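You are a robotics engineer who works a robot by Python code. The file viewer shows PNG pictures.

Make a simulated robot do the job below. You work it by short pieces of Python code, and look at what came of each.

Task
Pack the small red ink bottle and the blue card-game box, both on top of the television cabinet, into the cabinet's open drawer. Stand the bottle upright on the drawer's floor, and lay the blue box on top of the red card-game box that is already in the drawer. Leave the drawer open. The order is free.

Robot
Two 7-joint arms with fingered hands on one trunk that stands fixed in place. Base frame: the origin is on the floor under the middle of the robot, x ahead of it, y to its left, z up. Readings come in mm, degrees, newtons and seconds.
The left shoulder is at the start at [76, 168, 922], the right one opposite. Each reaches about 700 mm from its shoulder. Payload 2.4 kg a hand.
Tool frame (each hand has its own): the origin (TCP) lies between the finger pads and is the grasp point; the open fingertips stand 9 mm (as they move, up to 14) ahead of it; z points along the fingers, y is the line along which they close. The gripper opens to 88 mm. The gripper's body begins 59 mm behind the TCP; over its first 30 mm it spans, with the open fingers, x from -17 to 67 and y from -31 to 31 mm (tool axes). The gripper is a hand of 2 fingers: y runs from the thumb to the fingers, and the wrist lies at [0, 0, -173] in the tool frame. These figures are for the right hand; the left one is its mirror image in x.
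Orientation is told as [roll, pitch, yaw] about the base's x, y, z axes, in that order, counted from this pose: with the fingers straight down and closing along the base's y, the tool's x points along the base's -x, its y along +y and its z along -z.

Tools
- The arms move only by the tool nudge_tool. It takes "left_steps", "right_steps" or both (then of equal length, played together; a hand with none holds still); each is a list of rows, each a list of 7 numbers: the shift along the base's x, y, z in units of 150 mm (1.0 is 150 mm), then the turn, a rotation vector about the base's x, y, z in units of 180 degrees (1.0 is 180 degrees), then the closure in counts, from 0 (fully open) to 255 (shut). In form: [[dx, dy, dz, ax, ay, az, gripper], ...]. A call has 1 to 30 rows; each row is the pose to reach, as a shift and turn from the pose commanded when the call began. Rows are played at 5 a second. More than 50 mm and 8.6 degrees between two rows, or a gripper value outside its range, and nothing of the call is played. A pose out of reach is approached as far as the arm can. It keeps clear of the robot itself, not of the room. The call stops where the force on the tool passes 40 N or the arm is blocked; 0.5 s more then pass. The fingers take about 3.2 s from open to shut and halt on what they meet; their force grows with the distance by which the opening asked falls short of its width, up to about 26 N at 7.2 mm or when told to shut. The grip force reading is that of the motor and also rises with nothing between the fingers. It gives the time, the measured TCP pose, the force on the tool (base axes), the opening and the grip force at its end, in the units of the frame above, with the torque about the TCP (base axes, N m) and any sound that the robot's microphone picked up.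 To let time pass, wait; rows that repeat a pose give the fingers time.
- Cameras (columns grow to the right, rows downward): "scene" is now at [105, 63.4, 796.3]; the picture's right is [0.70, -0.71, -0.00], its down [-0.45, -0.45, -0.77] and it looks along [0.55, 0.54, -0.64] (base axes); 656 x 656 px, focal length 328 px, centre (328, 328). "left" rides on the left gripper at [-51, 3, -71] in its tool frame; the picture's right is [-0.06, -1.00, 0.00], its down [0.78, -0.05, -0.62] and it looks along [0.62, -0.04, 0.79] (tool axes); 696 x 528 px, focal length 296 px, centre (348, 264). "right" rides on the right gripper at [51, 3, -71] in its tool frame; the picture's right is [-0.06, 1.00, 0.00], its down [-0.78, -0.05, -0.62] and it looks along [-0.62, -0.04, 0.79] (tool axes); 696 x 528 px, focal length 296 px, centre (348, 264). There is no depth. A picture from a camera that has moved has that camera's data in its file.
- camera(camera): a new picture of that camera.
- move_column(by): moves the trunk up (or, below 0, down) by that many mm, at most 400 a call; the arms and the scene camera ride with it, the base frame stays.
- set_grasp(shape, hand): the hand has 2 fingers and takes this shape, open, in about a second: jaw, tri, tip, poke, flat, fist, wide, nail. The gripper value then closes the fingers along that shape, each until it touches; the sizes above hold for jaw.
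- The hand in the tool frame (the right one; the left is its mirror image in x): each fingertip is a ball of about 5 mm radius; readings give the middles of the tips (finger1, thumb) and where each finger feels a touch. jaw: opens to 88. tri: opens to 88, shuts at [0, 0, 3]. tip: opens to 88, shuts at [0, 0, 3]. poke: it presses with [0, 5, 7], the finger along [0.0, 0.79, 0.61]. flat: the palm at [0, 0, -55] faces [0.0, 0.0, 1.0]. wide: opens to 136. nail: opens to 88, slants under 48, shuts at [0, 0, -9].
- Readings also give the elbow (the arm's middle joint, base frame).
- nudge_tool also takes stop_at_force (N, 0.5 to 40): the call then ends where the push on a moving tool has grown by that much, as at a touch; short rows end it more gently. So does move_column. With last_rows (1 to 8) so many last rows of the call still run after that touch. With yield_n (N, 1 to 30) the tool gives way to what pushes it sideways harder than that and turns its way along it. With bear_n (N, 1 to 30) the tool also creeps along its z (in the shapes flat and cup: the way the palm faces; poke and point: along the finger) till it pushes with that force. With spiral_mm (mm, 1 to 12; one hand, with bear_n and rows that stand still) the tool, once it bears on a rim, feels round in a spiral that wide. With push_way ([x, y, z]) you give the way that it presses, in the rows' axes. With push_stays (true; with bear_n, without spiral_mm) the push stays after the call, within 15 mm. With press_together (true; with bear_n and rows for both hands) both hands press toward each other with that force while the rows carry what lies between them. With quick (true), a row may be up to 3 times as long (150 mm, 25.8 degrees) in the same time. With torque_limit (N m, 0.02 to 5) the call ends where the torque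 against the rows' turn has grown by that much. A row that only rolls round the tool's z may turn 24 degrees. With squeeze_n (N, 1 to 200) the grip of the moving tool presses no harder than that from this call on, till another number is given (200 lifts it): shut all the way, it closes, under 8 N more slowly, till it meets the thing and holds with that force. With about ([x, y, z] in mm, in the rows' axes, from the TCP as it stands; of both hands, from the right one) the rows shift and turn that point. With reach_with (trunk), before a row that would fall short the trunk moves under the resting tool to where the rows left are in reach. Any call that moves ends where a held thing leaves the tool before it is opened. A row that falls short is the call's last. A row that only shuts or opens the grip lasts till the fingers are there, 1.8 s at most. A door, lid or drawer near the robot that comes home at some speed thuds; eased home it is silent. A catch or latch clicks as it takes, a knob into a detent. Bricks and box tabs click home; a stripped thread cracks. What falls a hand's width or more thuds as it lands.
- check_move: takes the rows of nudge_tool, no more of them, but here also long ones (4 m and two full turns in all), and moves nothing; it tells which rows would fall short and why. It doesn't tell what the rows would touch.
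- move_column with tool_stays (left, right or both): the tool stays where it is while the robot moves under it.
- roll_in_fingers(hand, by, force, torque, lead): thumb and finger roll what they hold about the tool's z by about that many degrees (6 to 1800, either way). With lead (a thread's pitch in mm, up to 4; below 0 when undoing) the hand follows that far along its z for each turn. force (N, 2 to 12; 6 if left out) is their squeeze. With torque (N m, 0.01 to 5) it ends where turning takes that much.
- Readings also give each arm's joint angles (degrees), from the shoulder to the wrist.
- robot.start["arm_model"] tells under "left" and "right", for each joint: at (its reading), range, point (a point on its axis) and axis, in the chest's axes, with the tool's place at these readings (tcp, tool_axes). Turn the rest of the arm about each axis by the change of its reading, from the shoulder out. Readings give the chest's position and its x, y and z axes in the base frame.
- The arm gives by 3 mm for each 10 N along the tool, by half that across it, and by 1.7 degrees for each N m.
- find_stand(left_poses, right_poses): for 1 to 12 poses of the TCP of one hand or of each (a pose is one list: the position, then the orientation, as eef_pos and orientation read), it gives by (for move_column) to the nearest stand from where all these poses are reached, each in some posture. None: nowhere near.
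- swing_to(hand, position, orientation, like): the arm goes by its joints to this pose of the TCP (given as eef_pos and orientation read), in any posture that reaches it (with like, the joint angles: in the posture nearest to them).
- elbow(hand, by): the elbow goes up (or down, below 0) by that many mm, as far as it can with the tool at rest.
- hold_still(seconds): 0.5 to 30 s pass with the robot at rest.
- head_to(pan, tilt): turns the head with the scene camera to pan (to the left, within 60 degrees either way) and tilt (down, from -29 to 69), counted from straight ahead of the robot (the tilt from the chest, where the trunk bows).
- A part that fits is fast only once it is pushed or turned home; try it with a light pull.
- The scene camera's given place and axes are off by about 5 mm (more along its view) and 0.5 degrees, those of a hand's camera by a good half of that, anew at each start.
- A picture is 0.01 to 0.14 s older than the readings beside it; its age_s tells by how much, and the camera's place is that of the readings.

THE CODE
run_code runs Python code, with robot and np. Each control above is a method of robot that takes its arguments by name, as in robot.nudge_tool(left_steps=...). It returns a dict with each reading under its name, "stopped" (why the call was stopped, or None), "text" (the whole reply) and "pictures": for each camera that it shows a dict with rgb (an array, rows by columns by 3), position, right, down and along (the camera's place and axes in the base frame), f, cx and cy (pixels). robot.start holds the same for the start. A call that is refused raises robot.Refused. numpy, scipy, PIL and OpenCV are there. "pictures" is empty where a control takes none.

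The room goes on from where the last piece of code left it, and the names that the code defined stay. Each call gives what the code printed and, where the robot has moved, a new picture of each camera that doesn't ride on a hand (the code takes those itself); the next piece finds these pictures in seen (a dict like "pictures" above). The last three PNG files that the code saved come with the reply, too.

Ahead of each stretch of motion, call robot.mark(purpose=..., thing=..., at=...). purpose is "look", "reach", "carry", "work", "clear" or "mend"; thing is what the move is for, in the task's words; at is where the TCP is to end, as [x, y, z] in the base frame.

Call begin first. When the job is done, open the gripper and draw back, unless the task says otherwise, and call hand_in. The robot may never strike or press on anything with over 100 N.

Request:
begin()

```text
The code runs in /workdir/runs/start0.
time: 0.0
left_eef_pos: [317.8, 390.7, 921.3]
left_orientation: [-0.1, 0.1, 0.0]
left_ft_force: [-0.1, 0.5, -0.4]
left_torque: [0.02, -0.01, -0.02]
left_finger_gap: 87.7
left_grip_force: 0.0
left_shape: jaw
left_fingertips: [[0.6, 48.8, 2.9], [-0.2, -49.7, 3.6]]
left_joint angles: [28.6, 113.2, 1.4, 102.2, -63.8, 101.8, -78.0]
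left_elbow: [70.3, 415.5, 1035.1]
right_eef_pos: [357.8, 7.9, 877.6]
right_orientation: [-0.2, 0.0, 0.1]
right_ft_force: [0.5, -0.1, -0.3]
right_torque: [0.01, -0.01, -0.01]
right_finger_gap: 87.9
right_grip_force: 0.0
right_shape: jaw
right_fingertips: [[0.0, 48.9, 4.4], [0.4, -49.3, 2.4]]
right_joint angles: [104.6, 15.9, -63.5, 107.1, 100.1, -115.2, 3.8]
right_elbow: [341.5, -218.8, 941.0]
trunk travel left (down, up): [-155.0, 695.0]
chest position: [61.1, 2.1, 925.9]
chest axes: [[0.9739, -0.0003, -0.2268], [0.0, 1.0, -0.0015], [0.2268, 0.0015, 0.9739]]
head pan, tilt: [44.8, 39.2]
at 0 s; pictures: scene
```

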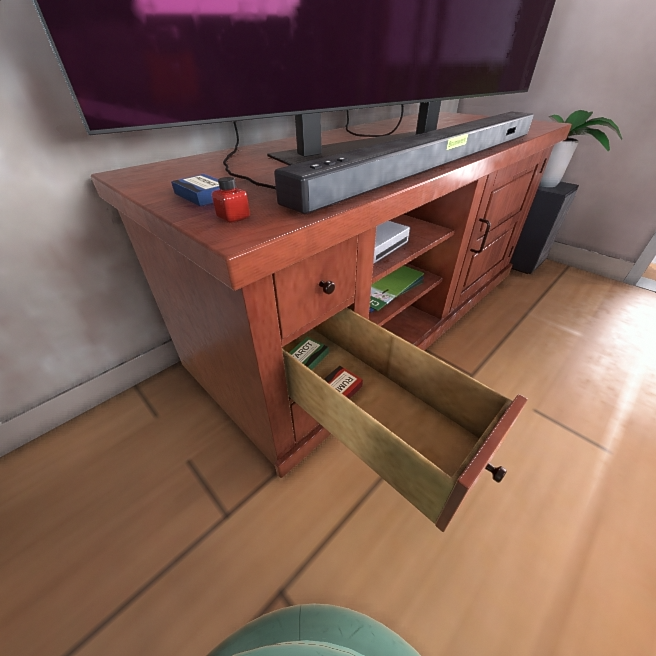

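```python
from PIL import Image
import json
print(robot.start.keys())
print(robot.start['arm_model'])
P={}
for c in ['scene','left','right']:
    r=robot.camera(camera=c)
    p=r['pictures'][c]; P[c]=p
    print(c,{k:v for k,v in p.items() if k!='rgb'})
    Image.fromarray(p['rgb']).save(f'{c}0.png')
print(r['text'])
```

```text
dict_keys(['stopped', 'text', 'time', 'left_eef_pos', 'left_orientation', 'left_ft_force', 'left_torque', 'left_finger_gap', 'left_grip_force', 'left_shape', 'left_fingertips', 'left_joint angles', 'left_elbow', 'right_eef_pos', 'right_orientation', 'right_ft_force', 'right_torque', 'right_finger_gap', 'right_grip_force', 'right_shape', 'right_fingertips', 'right_joint angles', 'right_elbow', 'trunk travel left (down, up)', 'chest position', 'chest axes', 'head pan, tilt', 'pictures', 'arm_model'])
{'left': {'at': [28.64, 113.24, 1.43, 102.18, -63.79, 101.78, -78.01], 'range': [[-66.0, 170.0], [-23.0, 147.0], [-147.0, 147.0], [2.0, 144.0], [-164.0, 164.0], [-115.0, 115.0], [-172.0, 172.0]], 'point': [[16.5, 102.3, 0.0], [16.5, 166.4, 0.1], [1.0, 240.9, 28.2], [-11.3, 414.4, 107.7], [59.3, 422.8, 153.3], [209.6, 388.2, 224.2], [222.2, 388.3, 170.7]], 'axis': [[0.0003, -1.0, -0.0015], [0.8759, -0.0004, 0.4825], [0.1907, -0.9183, -0.347], [0.4649, 0.3958, -0.792], [-0.8853, 0.2038, -0.4179], [0.2018, 0.9782, 0.0496], [-0.2293, -0.0021, 0.9733]], 'slides': [False, False, False, False, False, False, False], 'tcp': [249.2, 388.5, 55.8], 'tool_axes': [[-0.9734, 0.0, -0.2293], [-0.0004, 1.0, 0.002], [0.2293, 0.0021, -0.9733]]}, 'right': {'at': [104.61, 15.93, -63.46, 107.14, 100.06, -115.2, 3.76], 'range': [[-66.0, 170.0], [-23.0, 147.0], [-147.0, 147.0], [2.0, 144.0], [-164.0, 164.0], [-115.0, 115.0], [-172.0, 172.0]], 'point': [[16.6, -105.1, -0.3], [16.6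, -169.2, -0.4], [92.0, -191.5, 19.5], [271.4, -219.8, 79.6], [284.3, -148.0, 122.1], [257.7, 5.2, 190.3], [270.3, 5.2, 136.8]], 'axis': [[0.0003, -1.0, -0.0015], [0.2557, 0.0015, -0.9668], [0.9297, -0.2745, 0.2455], [-0.3472, -0.431, 0.8329], [-0.1567, 0.9023, 0.4016], [0.971, 0.0665, 0.2295], [0.2299, 0.0012, -0.9732]], 'slides': [False, False, False, False, False, False, False], 'tcp': [297.5, 5.4, 21.9], 'tool_axes': [[-0.9732, -0.001, -0.2299], [-0.0012, 1.0, 0.001], [0.2299, 0.0012, -0.9732]]}}
scene {'position': array([105. ,  63.4, 796.3]), 'right': array([ 0.7044, -0.7098, -0.0015]), 'down': array([-0.4519, -0.4468, -0.7721]), 'along': array([ 0.5474,  0.5445, -0.6355]), 'f': 327.9, 'cx': 328.0, 'cy': 328.0, 'age_s': 0.054}
left {'position': array([369.6, 394.4, 992.4]), 'right': array([ 0.0621, -0.9981,  0.0012]), 'down': array([-0.7836, -0.048 ,  0.6193]), 'along': array([-0.6181, -0.0394, -0.7851]), 'f': 295.9, 'cx': 348.0, 'cy': 264.0, 'age_s': 0.051}
right {'position': array([306. ,  10.1, 949.6]), 'right': array([ 0.0595,  0.9982, -0.0021]), 'down': array([ 0.7847, -0.0454,  0.6182]), 'along': array([ 0.617 , -0.0385, -0.786 ]), 'f': 295.9, 'cx': 348.0, 'cy': 264.0, 'age_s': 0.037}
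taken
at 0 s; pictures: scene0.png, left0.png, right0.png
```

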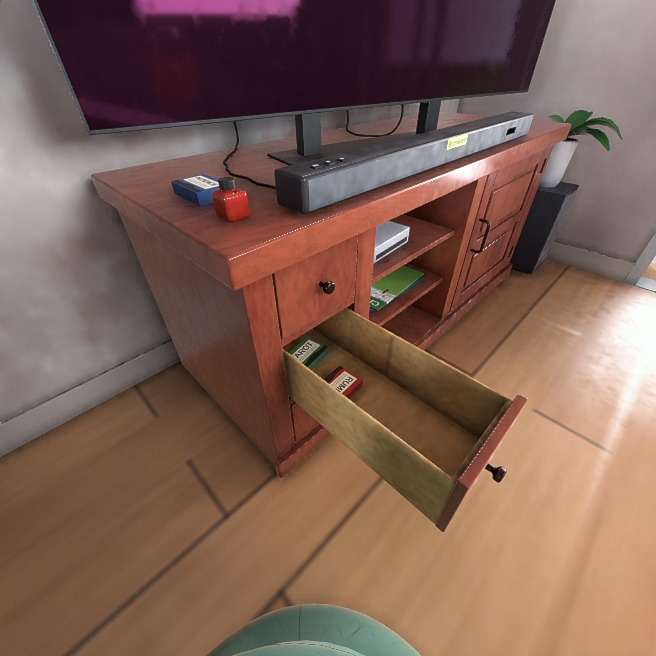

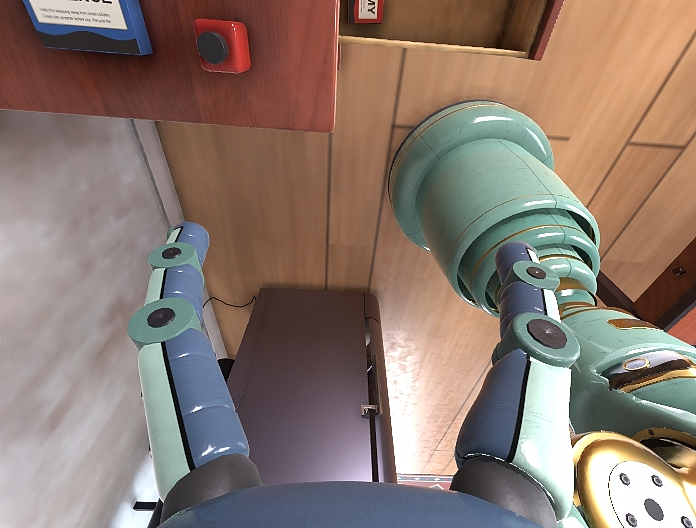

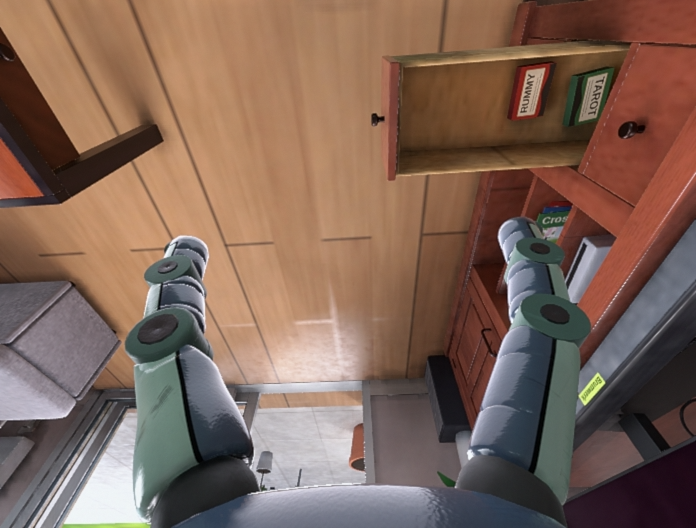

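```python
from PIL import ImageDraw
def crop(p,box,s,name,grid=20):
    im=Image.fromarray(p['rgb']).crop(box)
    im=im.resize((im.width*s,im.height*s),Image.BICUBIC)
    d=ImageDraw.Draw(im)
    x0,y0,x1,y1=box
    for x in range((x0//grid+1)*grid,x1,grid):
        d.line([((x-x0)*s,0),((x-x0)*s,8)],fill=(0,255,255)); d.text(((x-x0)*s+2,8),str(x),fill=(0,255,255))
        for y in range((y0//grid+1)*grid,y1,grid):
            X,Y=(x-x0)*s,(y-y0)*s
            d.line([(X-2,Y),(X+2,Y)],fill=(0,255,255));d.line([(X,Y-2),(X,Y+2)],fill=(0,255,255))
    for y in range((y0//grid+1)*grid,y1,grid):
        d.line([(0,(y-y0)*s),(8,(y-y0)*s)],fill=(0,255,255)); d.text((10,(y-y0)*s-4),str(y),fill=(0,255,255))
    im.save(name)
crop(P['scene'],(160,160,270,235),9,'a.png',10)
crop(P['left'],(10,0,400,140),3,'b.png')
crop(P['right'],(360,20,660,200),4,'c.png')
```

```text
at 0 s; pictures: a.png, b.png, c.png
```

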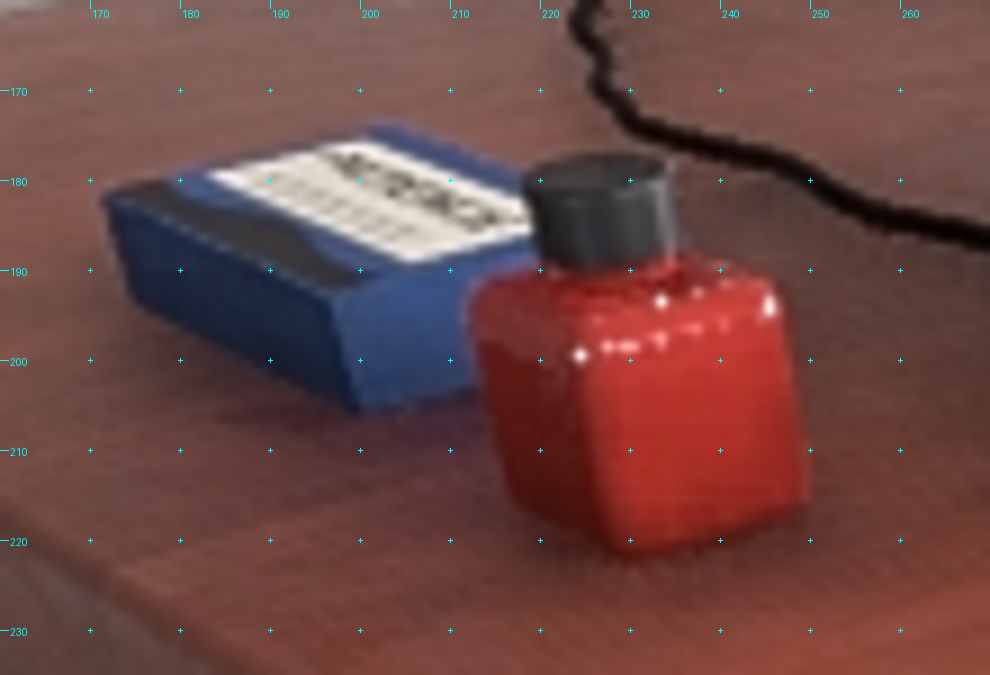

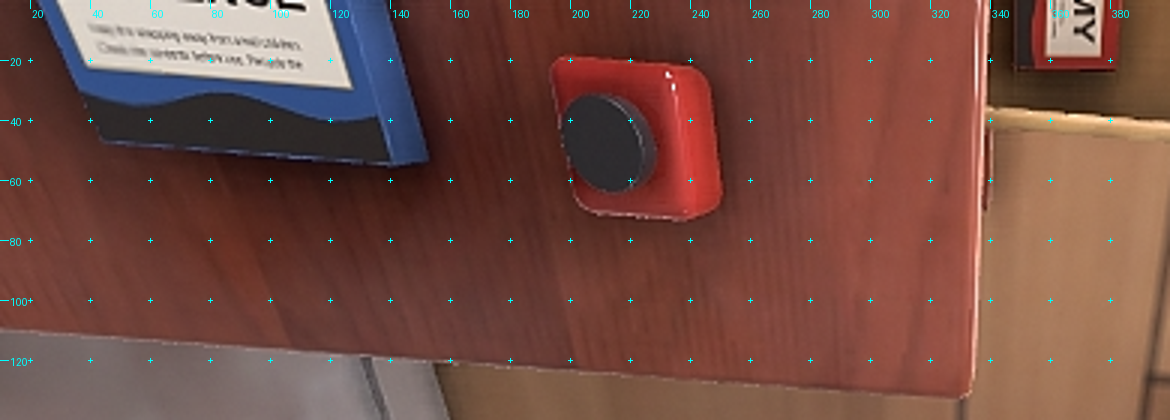

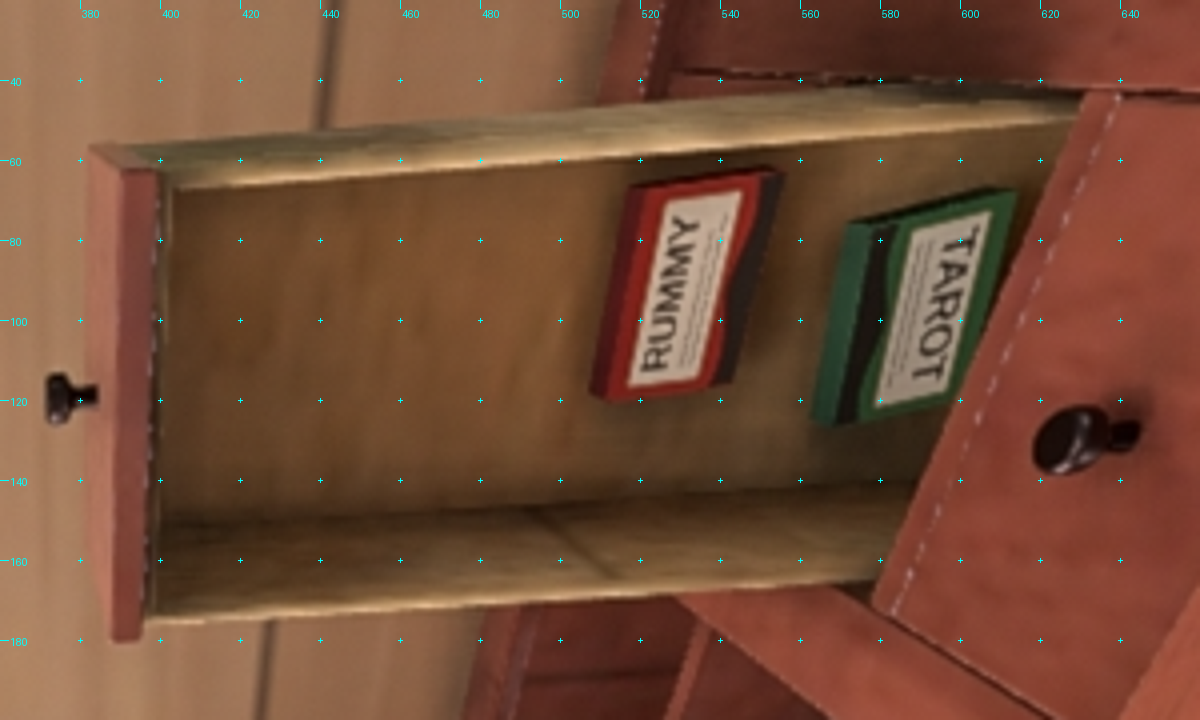

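```python
crop(P['scene'],(270,270,390,410),8,'a.png',10)
crop(P['scene'],(400,370,540,540),6,'b.png',10)
crop(P['left'],(320,0,580,80),4,'c.png')
```

```text
at 0 s; pictures: a.png, b.png, c.png
```

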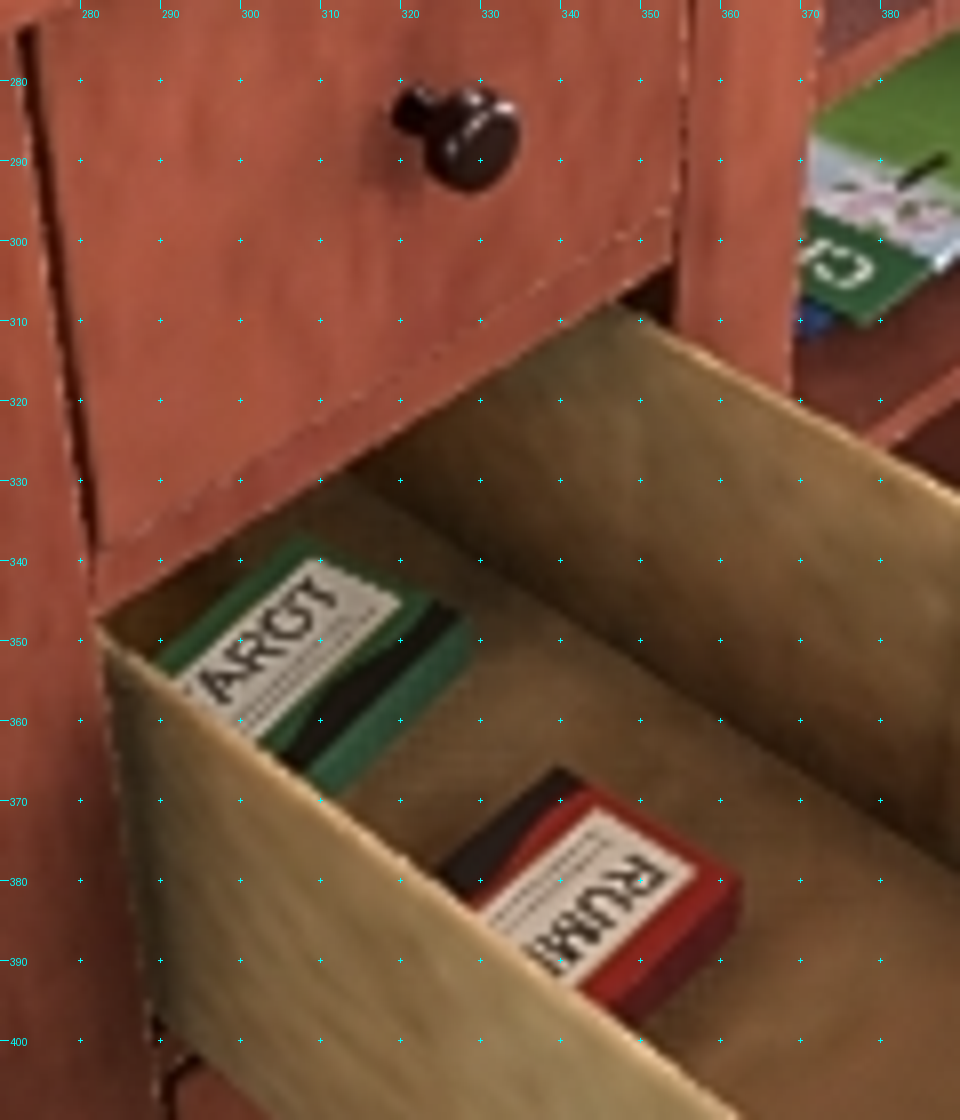

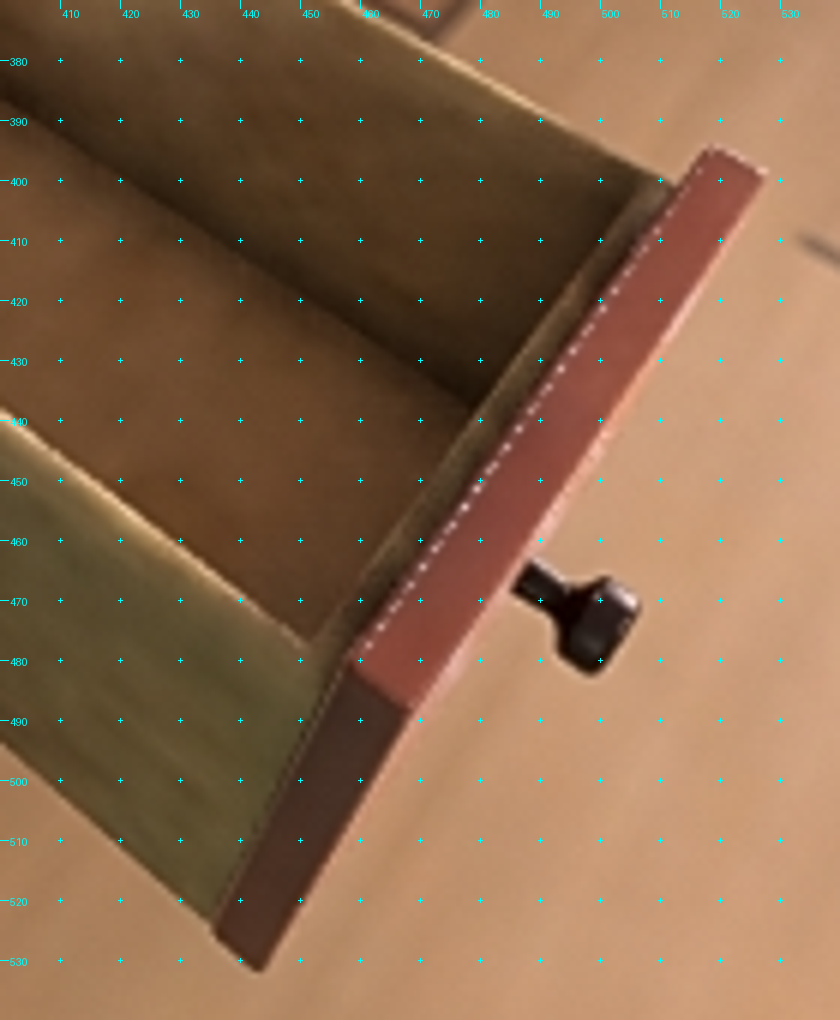

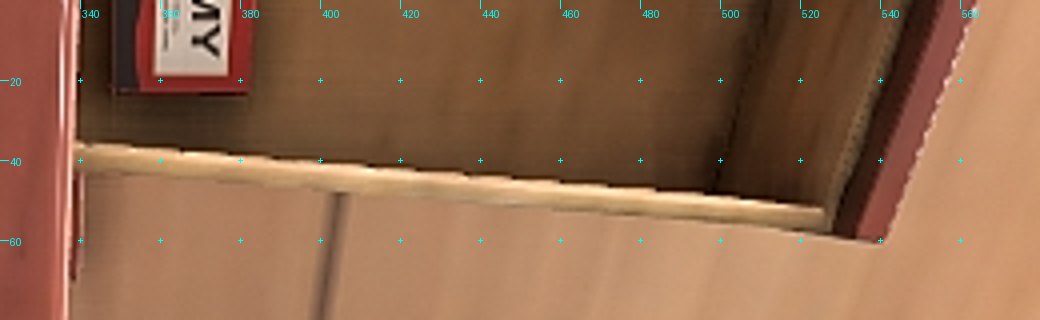

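```python
np.set_printoptions(precision=1,suppress=True)
def ray(p,u,v):
    d=np.array(p['along'])+np.array(p['right'])*(u-p['cx'])/p['f']+np.array(p['down'])*(v-p['cy'])/p['f']
    return np.array(p['position'],float),d/np.linalg.norm(d)
def tri(*obs):
    A=np.zeros((3,3));b=np.zeros(3);R=[]
    for p,u,v in obs:
        o,d=ray(p,u,v);M=np.eye(3)-np.outer(d,d);A+=M;b+=M@o;R.append((o,M))
    X=np.linalg.solve(A,b)
    return X,[round(float(np.linalg.norm(M@(X-o))),1) for o,M in R]
def onz(p,u,v,z):
    o,d=ray(p,u,v);return o+d*(z-o[2])/d[2]
def onax(p,u,v,ax,val):
    o,d=ray(p,u,v);return o+d*(val-o[ax])/d[ax]
def proj(p,X):
    d=np.array(X,float)-p['position'];z=d@p['along']
    return np.array([p['cx']+p['f']*(d@p['right'])/z,p['cy']+p['f']*(d@p['down'])/z])
S,L,R=P['scene'],P['left'],P['right']
print('cab corner',tri((S,229,259.5),(L,333,131.5)))
print('cap top',tri((S,226.3,179.3),(L,211.8,47.7)))
print('blue top near-left',tri((S,171.3,182),(L,44,47)))
print('blue top near-right',tri((S,197,192.8),(L,140,55)))
print('blue bottom near-right',tri((S,199.8,206),(L,153,53.5)))
print('red top far +y',tri((S,339.8,365.7),(R,543,115.5)))
print('red top far -y',tri((S,363,379.7),(R,511.5,120)))
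print('red top near +y',tri((L,348.5,23),(R,556,64)))
print('red top near -y',tri((L,381.7,23),(R,522,67.5)))
print('red label far -y',tri((S,357,379),(R,516.7,116.5)))
print('red label far +y',tri((S,344.5,371),(R,535.5,115)))
print('red label near +y',tri((L,358.5,19),(R,545.5,67.5)))
print('red label near -y',tri((L,376.5,19),(R,526.5,69.7)))
print('drawer front top near outer',tri((S,468.5,488.5),(R,390.5,62),(L,540.7,60.7)))
print('drawer front top far outer',tri((S,528,398.7),(R,387.7,180)))
print('drawer front bottom near outer',tri((S,443.5,532),(R,382.3,56.3)))
print('upper knob',tri((S,329.5,287.5),(R,627,130)))
print('drawer knob',tri((S,499.5,474),(R,374.5,119.5)))
print('drawer near wall top inner at front',tri((S,451.5,477),(R,403,67),(L,525.5,52)))
print('drawer far wall top inner at front',tri((S,506,399),(R,399.7,173.5)))
print('green far -y top',tri((S,329,347),(R,568.5,126)))
print('upper drawer corner bottom far',tri((S,354,295.3),(R,583,173.5)))
print('upper drawer corner bottom near',tri((S,282,339),(R,640,43)))
```

```text
cab corner (array([274.1, 404.8, 607.9]), [2.6, 2.6])
cap top (array([351.6, 513.8, 664.4]), [1.8, 1.8])
blue top near-left (array([340.8, 691. , 629.2]), [3.1, 3.1])
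blue top near-right (array([340.4, 597.9, 630.8]), [3.3, 3.3])
blue bottom near-right (array([339.9, 596.3, 610. ]), [2.4, 2.4])
red top far +y (array([460.7, 385.4, 302.5]), [2.8, 2.8])
red top far -y (array([465.4, 326. , 302. ]), [2.4, 2.4])
red top near +y (array([378.9, 393.6, 283. ]), [1.9, 1.9])
red top near -y (array([381.8, 332.1, 282.3]), [2.9, 2.9])
red label far -y (array([460.2, 336.5, 299.3]), [1.8, 1.8])
red label far +y (array([459.8, 371.9, 298.1]), [3.5, 3.5])
red label near +y (array([384.5, 375.7, 283.1]), [3.1, 3.1])
red label near -y (array([386.4, 342.4, 280.7]), [3.3, 3.3])
drawer front top near outer (array([349.1,  72.2, 400.1]), [1.2, 2.2, 1.5])
drawer front top far outer (array([533.6,  71.1, 405.1]), [0.3, 0.3])
drawer front bottom near outer (array([346.7,  70.9, 271.7]), [0.2, 0.2])
upper knob (array([440.2, 396. , 498.9]), [2.9, 2.9])
drawer knob (array([440.9,  51.3, 335.6]), [0.0, 0.0])
drawer near wall top inner at front (array([358.3,  94.4, 383. ]), [0.9, 2.4, 1.7])
drawer far wall top inner at front (array([529.5,  95.9, 386.5]), [0.7, 0.7])
green far -y top (array([482.4, 439.5, 307.1]), [3.8, 3.8])
upper drawer corner bottom far (array([531.8, 416.3, 429.4]), [2.3, 2.3])
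upper drawer corner bottom near (array([343.5, 412.2, 433.1]), [2.5, 2.5])
at 0 s; pictures: none, as the robot has not moved
```

```python
crop(P['scene'],(70,90,450,230),3,'a.png',20)
crop(P['right'],(540,180,696,528),3,'b.png',20)
for n,uv in dict(cabback=(92,175),cabfar=(571,124),footL=(267,154),footF=(291,165),post=(304,156),post2=(321,153),sb1=(277,204),sb2=(306,213)).items():
    print(n,onz(S,*uv,608))
for y in (660,680,700,720):
    print(y,onax(S,89,133,1,y),onax(S,533,91,1,y),onax(S,36,0,1,y))
from scipy.spatial.transform import Rotation as Rot
R0=np.array([[-1,0,0],[0,1,0],[0,0,-1.]])
def ori2R(o): return Rot.from_euler('xyz',o,degrees=True).as_matrix()@R0
def R2ori(M): return Rot.from_matrix(M@R0.T).as_euler('xyz',degrees=True)
for pose in ([371,644,620,0,-15,90],[371,644,620,0,-25,90],[422,359,305,0,-15,0],[352,514,635,0,0,0],[352,514,635,0,0,90],[440,200,300,0,0,0],[440,200,300,0,0,90]):
    r=robot.find_stand(left_poses=[pose]); print(pose,ori2R(pose[3:])[:,2],r['text'])
```

```text
cabback [277.6 931.5 608. ]
cabfar [1732.5  420.6  608. ]
footL [652.9 826.3 608. ]
footF [623.5 697.3 608. ]
post [704.  742.5 608. ]
post2 [757.  736.1 608. ]
sb1 [438.9 515.3 608. ]
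sb2 [445.1 450.1 608. ]
660 [241.  660.  717.5] [1955.9  660.   685.9] [241.8 660.  847.1]
680 [245.6 680.  714.9] [2017.9  680.   682.2] [246.3 680.  848.8]
700 [250.2 700.  712.3] [2080.   700.   678.5] [250.9 700.  850.5]
720 [254.7 720.  709.6] [2142.   720.   674.8] [255.5 720.  852.2]
[371, 644, 620, 0, -15, 90] [ 0.   0.3 -1. ] by: None
[371, 644, 620, 0, -25, 90] [ 0.   0.4 -0.9] by: -100.0
[422, 359, 305, 0, -15, 0] [ 0.3  0.  -1. ] by: -100.0
[352, 514, 635, 0, 0, 0] [ 0.  0. -1.] by: -100.0
[352, 514, 635, 0, 0, 90] [ 0.  0. -1.] by: -100.0
[440, 200, 300, 0, 0, 0] [ 0.  0. -1.] by: -100.0
[440, 200, 300, 0, 0, 90] [ 0.  0. -1.] by: -100.0
at 0 s; pictures: scene, a.png, b.png
```

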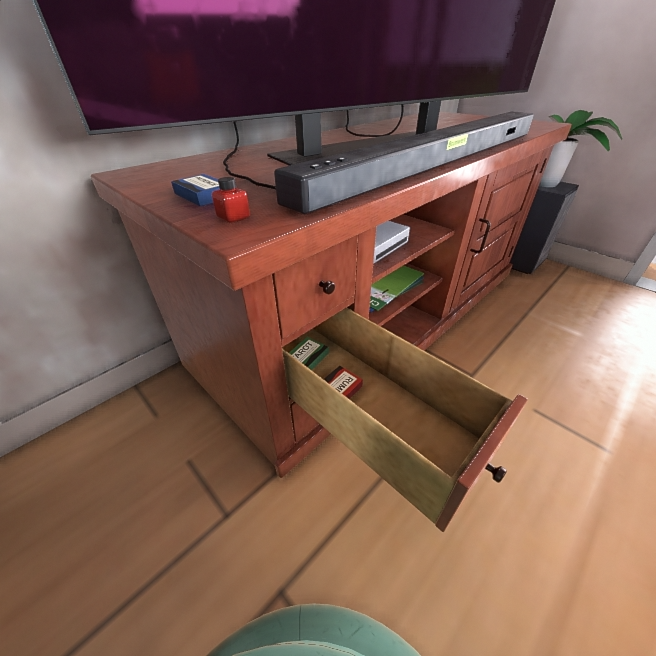

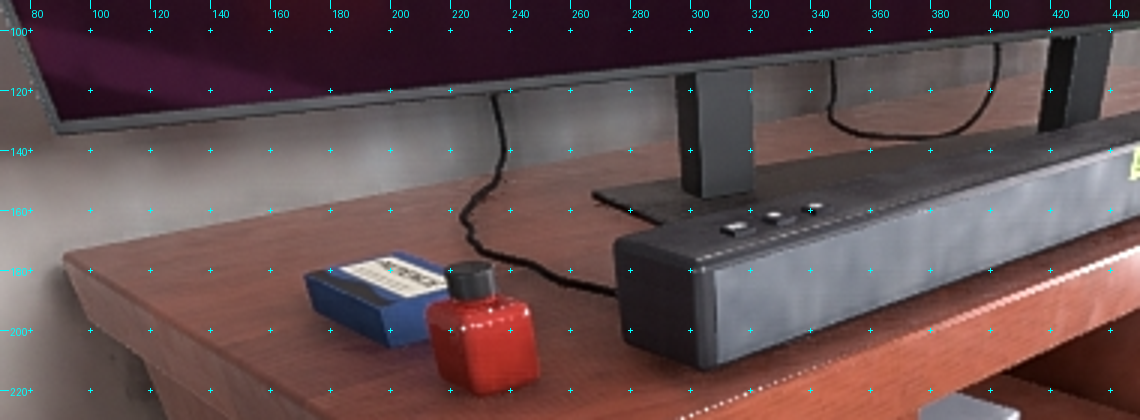

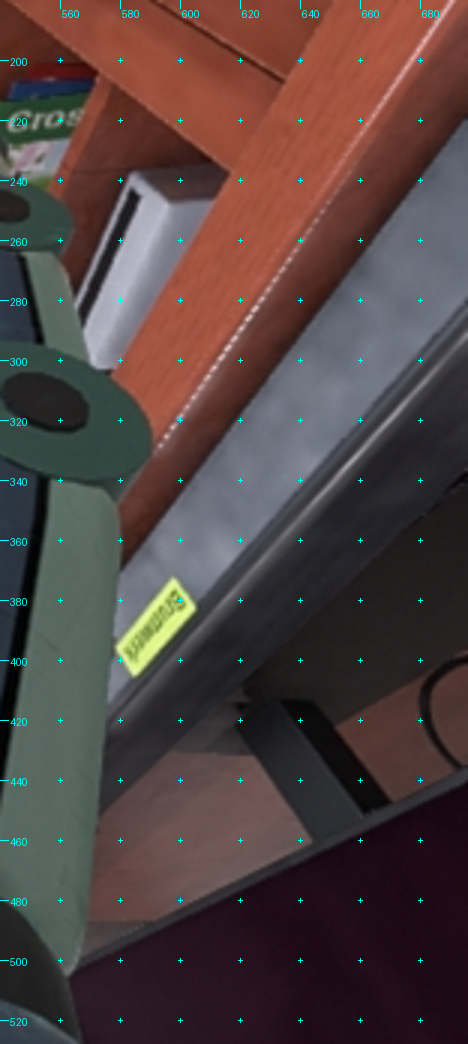

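```python
from scipy.optimize import least_squares
cams={'S':S,'L':L,'R':R}
obs={
'cab':[('S',229,259.5),('L',333,131.5)],
'cap':[('S',226.3,179.3),('L',211.8,47.7)],
'b_nl':[('S',171.3,182),('L',44,47)],
'b_nr':[('S',197,192.8),('L',140,55)],
'b_nrb':[('S',199.8,206),('L',153,53.5)],
'r_f+':[('S',339.8,365.7),('R',543,115.5)],
'r_f-':[('S',363,379.7),('R',511.5,120)],
'r_n+':[('L',348.5,23),('R',556,64)],
'r_n-':[('L',381.7,23),('R',522,67.5)],
'rl_f-':[('S',357,379),('R',516.7,116.5)],
'rl_f+':[('S',344.5,371),('R',535.5,115)],
'rl_n+':[('L',358.5,19),('R',545.5,67.5)],
'rl_n-':[('L',376.5,19),('R',526.5,69.7)],
'df_n':[('S',468.5,488.5),('R',390.5,62),('L',540.7,60.7)],
'df_f':[('S',528,398.7),('R',387.7,180)],
'df_nb':[('S',443.5,532),('R',382.3,56.3)],
'uknob':[('S',329.5,287.5),('R',627,130)],
'dknob':[('S',499.5,474),('R',374.5,119.5)],
'dw_n':[('S',451.5,477),('R',403,67),('L',525.5,52)],
'dw_f':[('S',506,399),('R',399.7,173.5)],
'g_f-':[('S',329,347),('R',568.5,126)],
'ud_f':[('S',354,295.3),('R',583,173.5)],
'ud_n':[('S',282,339),('R',640,43)],
'label':[('S',457,141.5),('R',592,389)],
}
samez=[['r_f+','r_f-','r_n+','r_n-','rl_f-','rl_f+','rl_n+','rl_n-'],['df_n','df_f'],['dw_n','dw_f'],['ud_f','ud_n'],['b_nl','b_nr'],['cab','b_nrb']]
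def adj(p,d):
    q=dict(p);M=Rot.from_rotvec(np.radians(d[3:6])).as_matrix()
    q['position']=np.array(p['position'])+d[:3]
    for k in('right','down','along'): q[k]=M@np.array(p[k])
    return q
names=list(obs)
X0=np.concatenate([tri(*[(cams[c],u,v) for c,u,v in obs[n]])[0] for n in names])
sig={'S':(4,0.4),'L':(2.5,0.3),'R':(2.5,0.3)}
def res(x):
    cs={c:adj(cams[c],x[6*i:6*i+6]) for i,c in enumerate(cams)}
    X=dict(zip(names,x[18:].reshape(-1,3)));r=[]
    for n in names:
        for c,u,v in obs[n]: r+=list((proj(cs[c],X[n])-[u,v])/0.6)
    for i,c in enumerate(cams): r+=list(x[6*i:6*i+3]/sig[c][0])+list(x[6*i+3:6*i+6]/sig[c][1])
    for g in samez:
        z=np.array([X[n][2] for n in g]);r+=list((z-z.mean())/0.5)
    r+=list((X['df_n']-X['df_nb'])[:2]/0.5)
    return np.array(r)
sol=least_squares(res,np.concatenate([np.zeros(18),X0]))
print(sol.cost,np.round(sol.x[:18].reshape(3,6),2).tolist())
X=dict(zip(names,sol.x[18:].reshape(-1,3)))
Sa,La,Ra=[adj(cams[c],sol.x[6*i:6*i+6]) for i,c in enumerate(cams)]
ca=dict(S=Sa,L=La,R=Ra)
for n in names: print(n,X[n],[proj(ca[c],X[n])-[u,v] for c,u,v in obs[n]])
o,d1=ray(Ra,564,503);_,d2=ray(Ra,696,436);n=np.cross(d1,d2)
for uv in((89,134),(300,114),(533,92)):
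    so,sd=ray(Sa,*uv);print('tv',so+sd*((o-so)@n)/(sd@n))
```

```text
12.493271747002103 [[-3.3, -2.43, 3.79, 0.07, 0.32, 0.27], [-0.01, 0.07, -0.72, 0.11, 0.05, 0.05], [1.29, 0.88, -0.76, -0.18, -0.14, -0.27]]
cab [272.1 406.5 608.9] [array([-0.4, -0.5]), array([ 0.4, -0.1])]
cap [349.6 515.2 665.7] [array([0.6, 0. ]), array([-0.2,  0.3])]
b_nl [337.8 692.7 630.8] [array([ 0. , -0.4]), array([0., 0.])]
b_nr [337.5 600.3 631.1] [array([-0.6,  0.3]), array([ 0.2, -0.3])]
b_nrb [337.3 599.  609.4] [array([0.3, 0.7]), array([-0.2,  0.1])]
r_f+ [471.4 400.3 277.2] [array([-0.3,  0.1]), array([-0.2,  0.2])]
r_f- [476.1 337.9 277.2] [array([-0.4,  0.1]), array([-0.2,  0.2])]
r_n+ [381.2 394.5 277.1] [array([ 0.2, -0.6]), array([ 0.1, -0.6])]
r_n- [384.  332.7 277.1] [array([-0. ,  0.1]), array([0. , 0.2])]
rl_f- [469.6 347.4 277.1] [array([0.2, 0.1]), array([ 0.2, -0. ])]
rl_f+ [468.6 383.7 277.1] [array([-0.3, -0.6]), array([-0.5, -0.3])]
rl_n+ [386.9 376.8 277.2] [array([-0.1,  0.2]), array([-0.1,  0.2])]
rl_n- [388.7 342.9 277.1] [array([0.1, 0.4]), array([0.2, 0.5])]
df_n [350.3  71.3 393.7] [array([0., 0.]), array([-0.1,  0.1]), array([ 0.2, -0.2])]
df_f [541.5  71.1 393.7] [array([0. , 0.2]), array([0.2, 0.2])]
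df_nb [350.4  71.2 252.2] [array([-0.1, -0.1]), array([ 0.1, -0.4])]
uknob [447.  406.3 488.1] [array([-0.1, -0.1]), array([-0.1, -0. ])]
dknob [447.   50.7 321. ] [array([0., 0.]), array([0.1, 0. ])]
dw_n [359.6  94.  376. ] [array([0.4, 0.1]), array([0.2, 0. ]), array([-0.4,  0. ])]
dw_f [536.3  96.3 376. ] [array([ 0.2, -0.1]), array([ 0.1, -0.2])]
g_f- [493.1 455.6 283.9] [array([-0.4, -0.3]), array([-0.4, -0.1])]
ud_f [541.7 427.4 415.8] [array([0.4, 0.2]), array([ 0.3, -0. ])]
ud_n [348.8 426.7 415.8] [array([0.1, 0.3]), array([0.2, 0.1])]
label [861.9 431.1 657.4] [array([0., 0.]), array([0., 0.])]
tv [253.2 745.1 708.6]
tv [640.1 684.8 706.8]
tv [1570.   541.3  702.1]
at 0 s; pictures: none, as the robot has not moved
```

```python
print('bottle base S',[onz(Sa,*uv,609) for uv in((216.5,216),(229,222.5),(250,216))])
print('bottle base L',[onz(La,*uv,611) for uv in((246,25),(250.5,68))])
for z in (645,650):
    print('shoulder L',z,[onz(La,*uv,z) for uv in((193,18.5),(235,21),(240,73),(201,70.5))])
    print('shoulder S',z,[onz(Sa,*uv,z) for uv in((212,191.5),(224.5,197),(246,191.5))])
print('cap',onz(La,197,45,665.7),onz(La,226,50,665.7),onz(La,210,31,665.7),onz(La,213,64,665.7))
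print('blue far',onz(Sa,202,173.5,631))
print('floor edge far wall R',[onax(Ra,*uv,0,536.5) for uv in((400,151),(580,140))],'S',[onax(Sa,*uv,0,536.5) for uv in((314,329),(390,378.5),(478,438))])
for t in (15,18,20,22,25):
    r=robot.find_stand(left_poses=[[369,646,620,0,-t,90]])
    r2=robot.find_stand(left_poses=[[369,646,620,0,-t,90],[369,640,680,0,-t,90],[428,366,290,0,-t,0],[350,515,630,0,0,0],[435,200,280,0,0,0]]); print(t,r['text'],r2['text'])
```

```text
bottle base S [array([335.4, 543.7, 609. ]), array([334.9, 506.7, 609. ]), array([372. , 505.9, 609. ])]
bottle base L [array([367.2, 496.9, 611. ]), array([331.1, 497.5, 611. ])]
shoulder L 645 [array([369.1, 534.8, 645. ]), array([369.7, 497.3, 645. ]), array([329.7, 499.3, 645. ]), array([329.4, 537.3, 645. ])]
shoulder S 645 [array([338. , 545.7, 645. ]), array([337.7, 510. , 645. ]), array([373.6, 508.7, 645. ])]
shoulder L 650 [array([369.1, 532.8, 650. ]), array([369.7, 495.8, 650. ]), array([330.3, 497.8, 650. ]), array([330. , 535.2, 650. ])]
shoulder S 650 [array([330.4, 530.1, 650. ]), array([330.1, 495.5, 650. ]), array([364.8, 494.2, 650. ])]
cap [350.9 527.6 665.7] [348.9 502.7 665.7] [361.5 513.9 665.7] [337.6 516.6 665.7]
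blue far [401.6 700.4 631. ]
floor edge far wall R [array([536.5, 114.5, 240.9]), array([536.5, 520.9, 244. ])] S [array([536.5, 553. , 254.2]), array([536.5, 309.1, 255.8]), array([536.5, 106.4, 251.6])]
15 by: None by: None
18 by: None by: None
20 by: None by: None
22 by: -100.0 by: None
25 by: -100.0 by: None
at 0 s; pictures: scene
```

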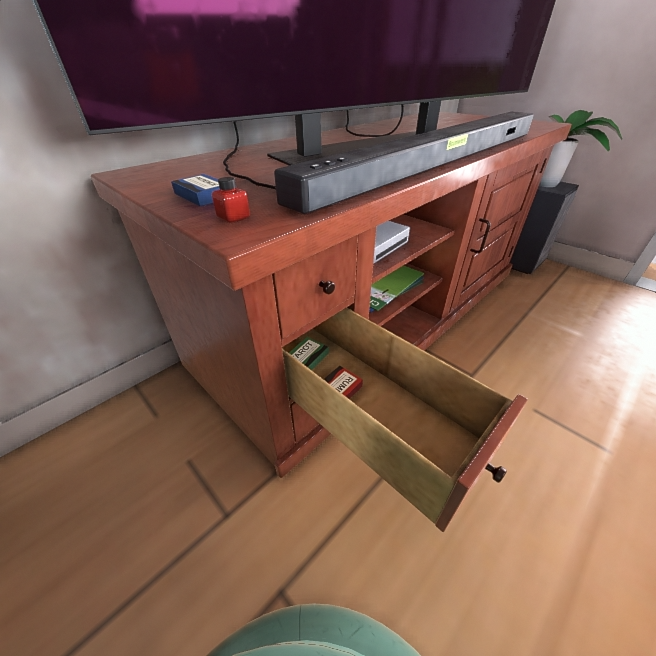

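```python
for pose in ([369,625,665,0,-22,90],[369,600,680,0,-22,90],[369,636,620,0,-18,90],[369,630,620,0,-15,90],[428,366,288,0,-22,0],[428,366,288,0,-22,90],[428,366,288,0,-22,20],[435,200,272,0,0,0],[448,200,272,0,0,0],[448,200,240,0,0,0],[448,200,200,0,0,0],[369,646,620,0,22,-90],[428,366,288,0,22,180],[428,366,288,0,22,0]):
    r=robot.find_stand(left_poses=[pose]); print(pose,r['text'])
r=robot.find_stand(left_poses=[[369,646,620,0,-23,90],[369,620,670,0,-23,90],[428,366,288,0,-23,0],[428,340,420,0,-23,0],[400,300,680,0,-23,45],[350,516,630,0,0,0],[350,516,720,0,0,0],[435,200,272,0,0,0],[435,230,450,0,0,0],[400,300,680,0,0,0]]);print(r['text'])
```

```text
[369, 625, 665, 0, -22, 90] by: -100.0
[369, 600, 680, 0, -22, 90] by: -100.0
[369, 636, 620, 0, -18, 90] by: -100.0
[369, 630, 620, 0, -15, 90] by: None
[428, 366, 288, 0, -22, 0] by: -100.0
[428, 366, 288, 0, -22, 90] by: None
[428, 366, 288, 0, -22, 20] by: -100.0
[435, 200, 272, 0, 0, 0] by: None
[448, 200, 272, 0, 0, 0] by: None
[448, 200, 240, 0, 0, 0] by: None
[448, 200, 200, 0, 0, 0] by: None
[369, 646, 620, 0, 22, -90] by: -100.0
[428, 366, 288, 0, 22, 180] by: -100.0
[428, 366, 288, 0, 22, 0] by: None
by: None
at 0 s; pictures: scene
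```

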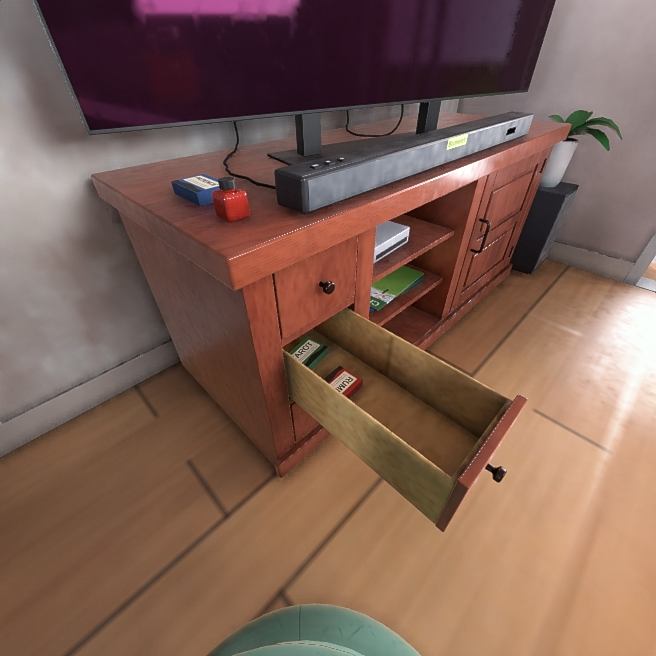

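```python
robot.mark(purpose='reach',thing='small red ink bottle',at=[318,391,771])
r=robot.move_column(by=-150);print(r['text'])
def snap(tag,cs=('scene','left','right'),save=('left','right')):
    out={}
    for c in cs:
        p=robot.camera(camera=c)['pictures'][c];out[c]=p
        if c in save: Image.fromarray(p['rgb']).save(f'{c}{tag}.png')
    return out
P1=snap(1)
```

```text
time: 2.4
left_eef_pos: [317.5, 391.3, 771.9]
left_orientation: [0.0, 0.0, 0.1]
left_ft_force: [0.4, -0.9, -0.2]
left_torque: [-0.01, -0.03, -0.02]
left_finger_gap: 87.7
left_grip_force: 0.1
left_shape: jaw
left_fingertips: [[0.6, 48.8, 2.9], [-0.2, -49.7, 3.6]]
left_joint angles: [59.3, 109.6, -11.4, 108.7, -65.3, 109.2, -75.3]
left_elbow: [80.9, 422.5, 856.8]
right_eef_pos: [357.1, 8.4, 727.5]
right_orientation: [-0.1, -0.2, 0.1]
right_ft_force: [0.3, -0.4, 0.0]
right_torque: [0.0, -0.01, 0.03]
right_finger_gap: 87.9
right_grip_force: 0.0
right_shape: jaw
right_fingertips: [[0.0, 48.9, 4.4], [-0.1, -50.2, 2.7]]
right_joint angles: [114.1, 15.3, -61.4, 115.3, 104.7, -115.3, 13.6]
right_elbow: [377.8, -213.5, 789.5]
trunk travel left (down, up): [-5.0, 845.0]
chest position: [99.0, 1.3, 775.8]
chest axes: [[0.924, -0.0006, -0.3823], [0.0, 1.0, -0.0015], [0.3823, 0.0014, 0.924]]
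head pan, tilt: [44.8, 39.2]
at 2 s; pictures: scene, left1.png, right1.png
```

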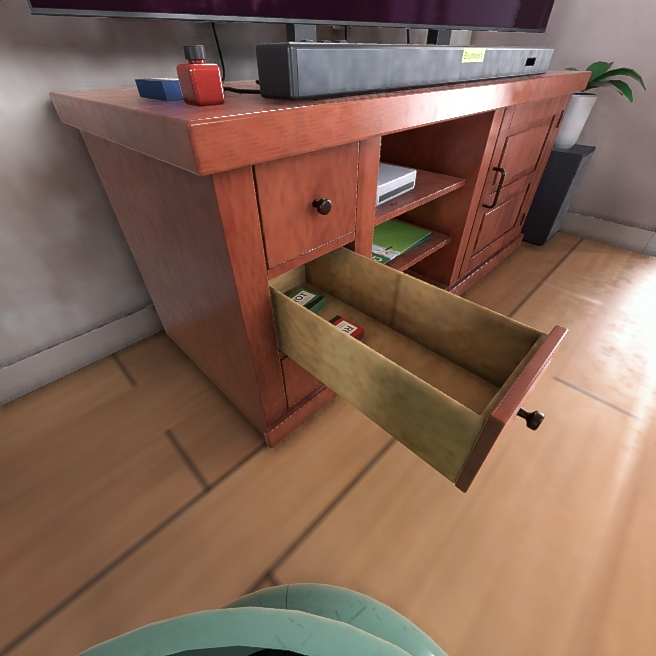

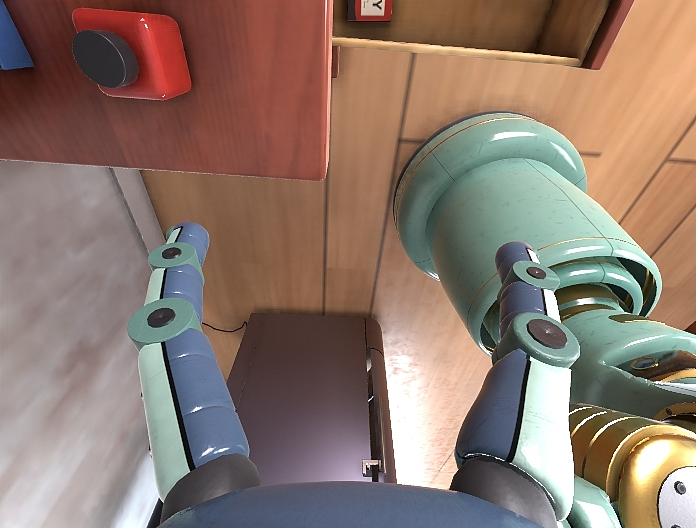

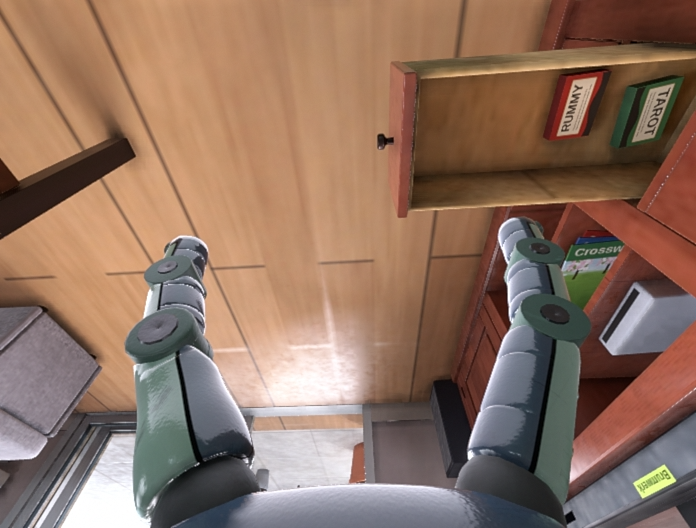

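```python
S1,L1,R1=P1['scene'],P1['left'],P1['right']
print({k:v for k,v in S1.items() if k!='rgb'})
crop(S1,(120,30,240,130),9,'a.png',10)
crop(L1,(0,0,400,190),3,'b.png')
crop(R1,(370,40,696,230),4,'c.png')
```

```text
{'position': array([113.4,  63.2, 651.4]), 'right': array([ 0.7, -0.7, -0. ]), 'down': array([-0.5, -0.4, -0.8]), 'along': array([ 0.5,  0.5, -0.6]), 'f': 327.9, 'cx': 328.0, 'cy': 328.0, 'age_s': 0.055}
at 2 s; pictures: a.png, b.png, c.png
```

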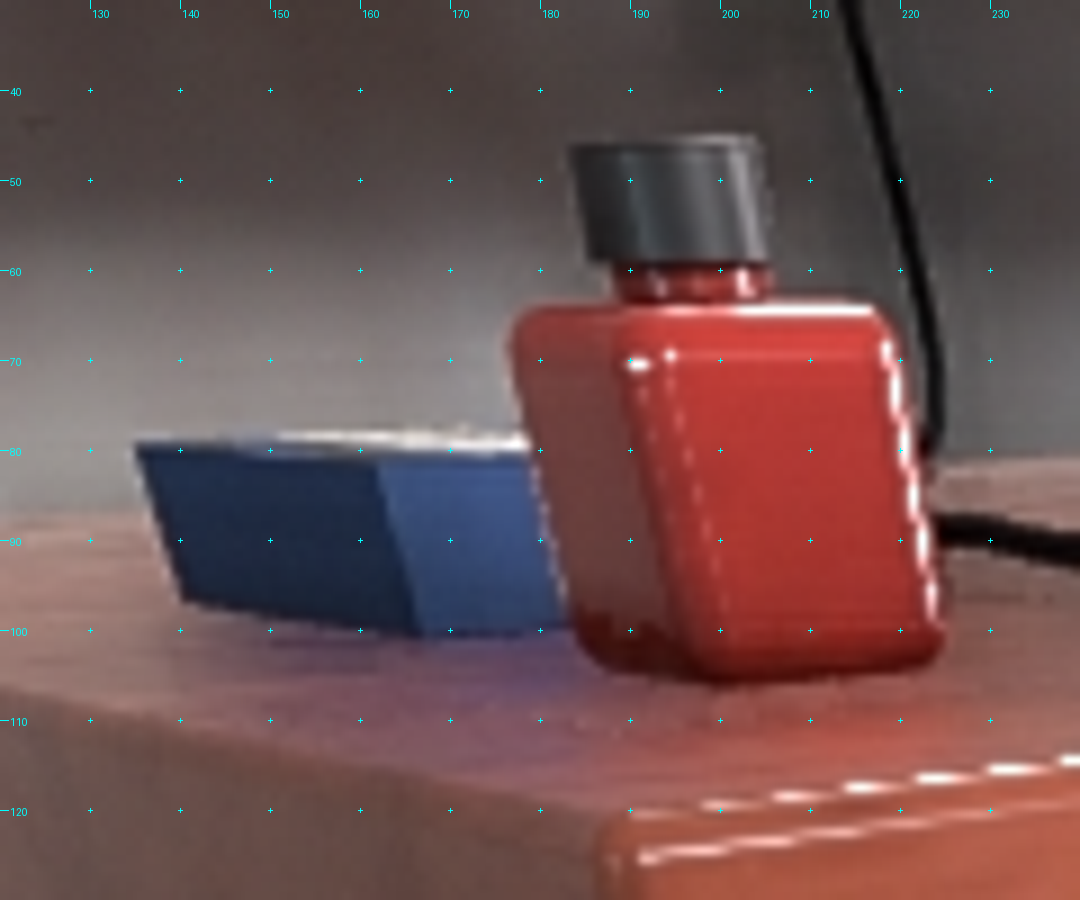

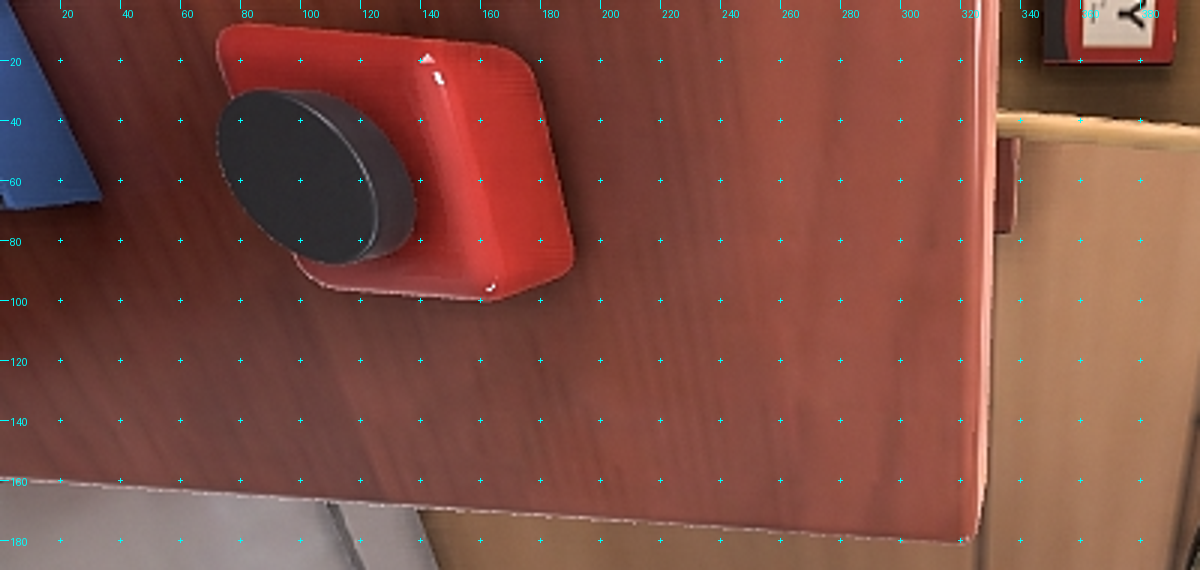

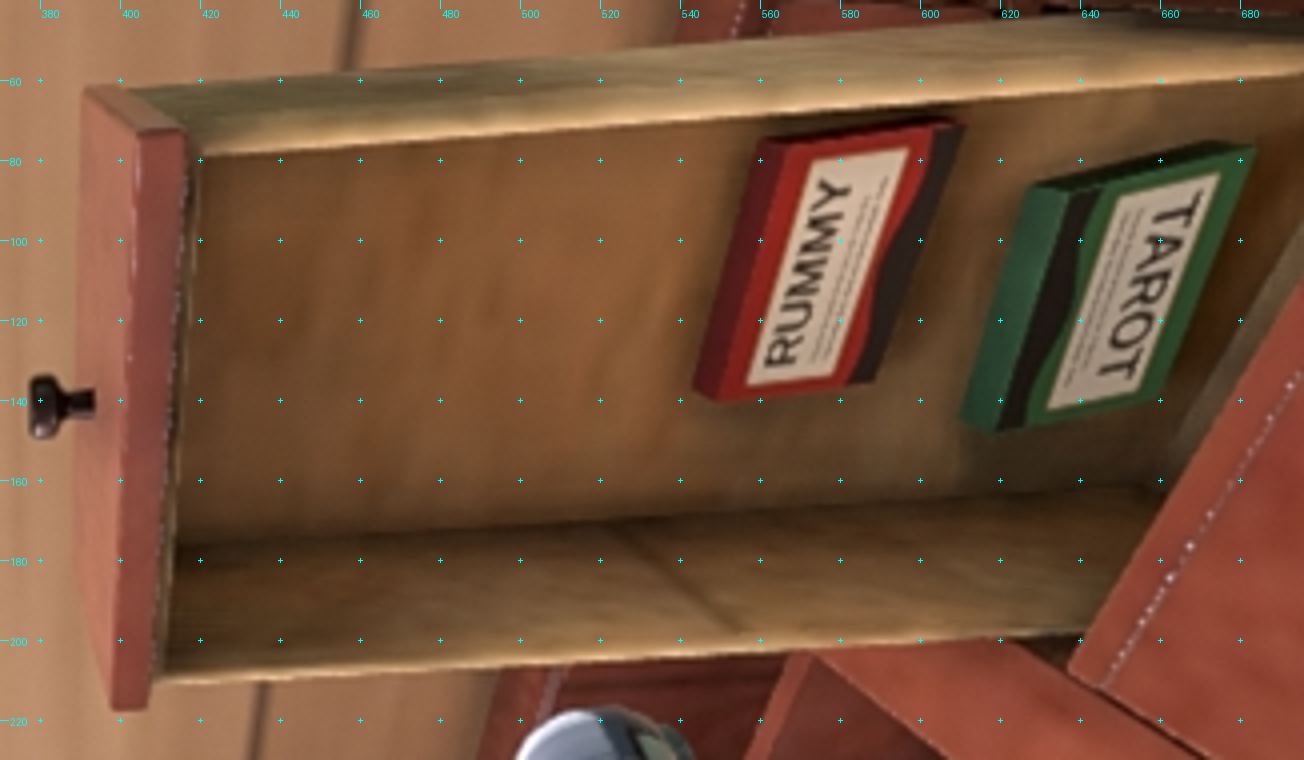

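```python
crop(S1,(250,190,390,350),7,'a.png',10)
crop(S1,(440,310,580,500),6,'b.png',10)
crop(L1,(330,0,650,90),4,'c.png')
```

```text
at 2 s; pictures: a.png, b.png, c.png
```

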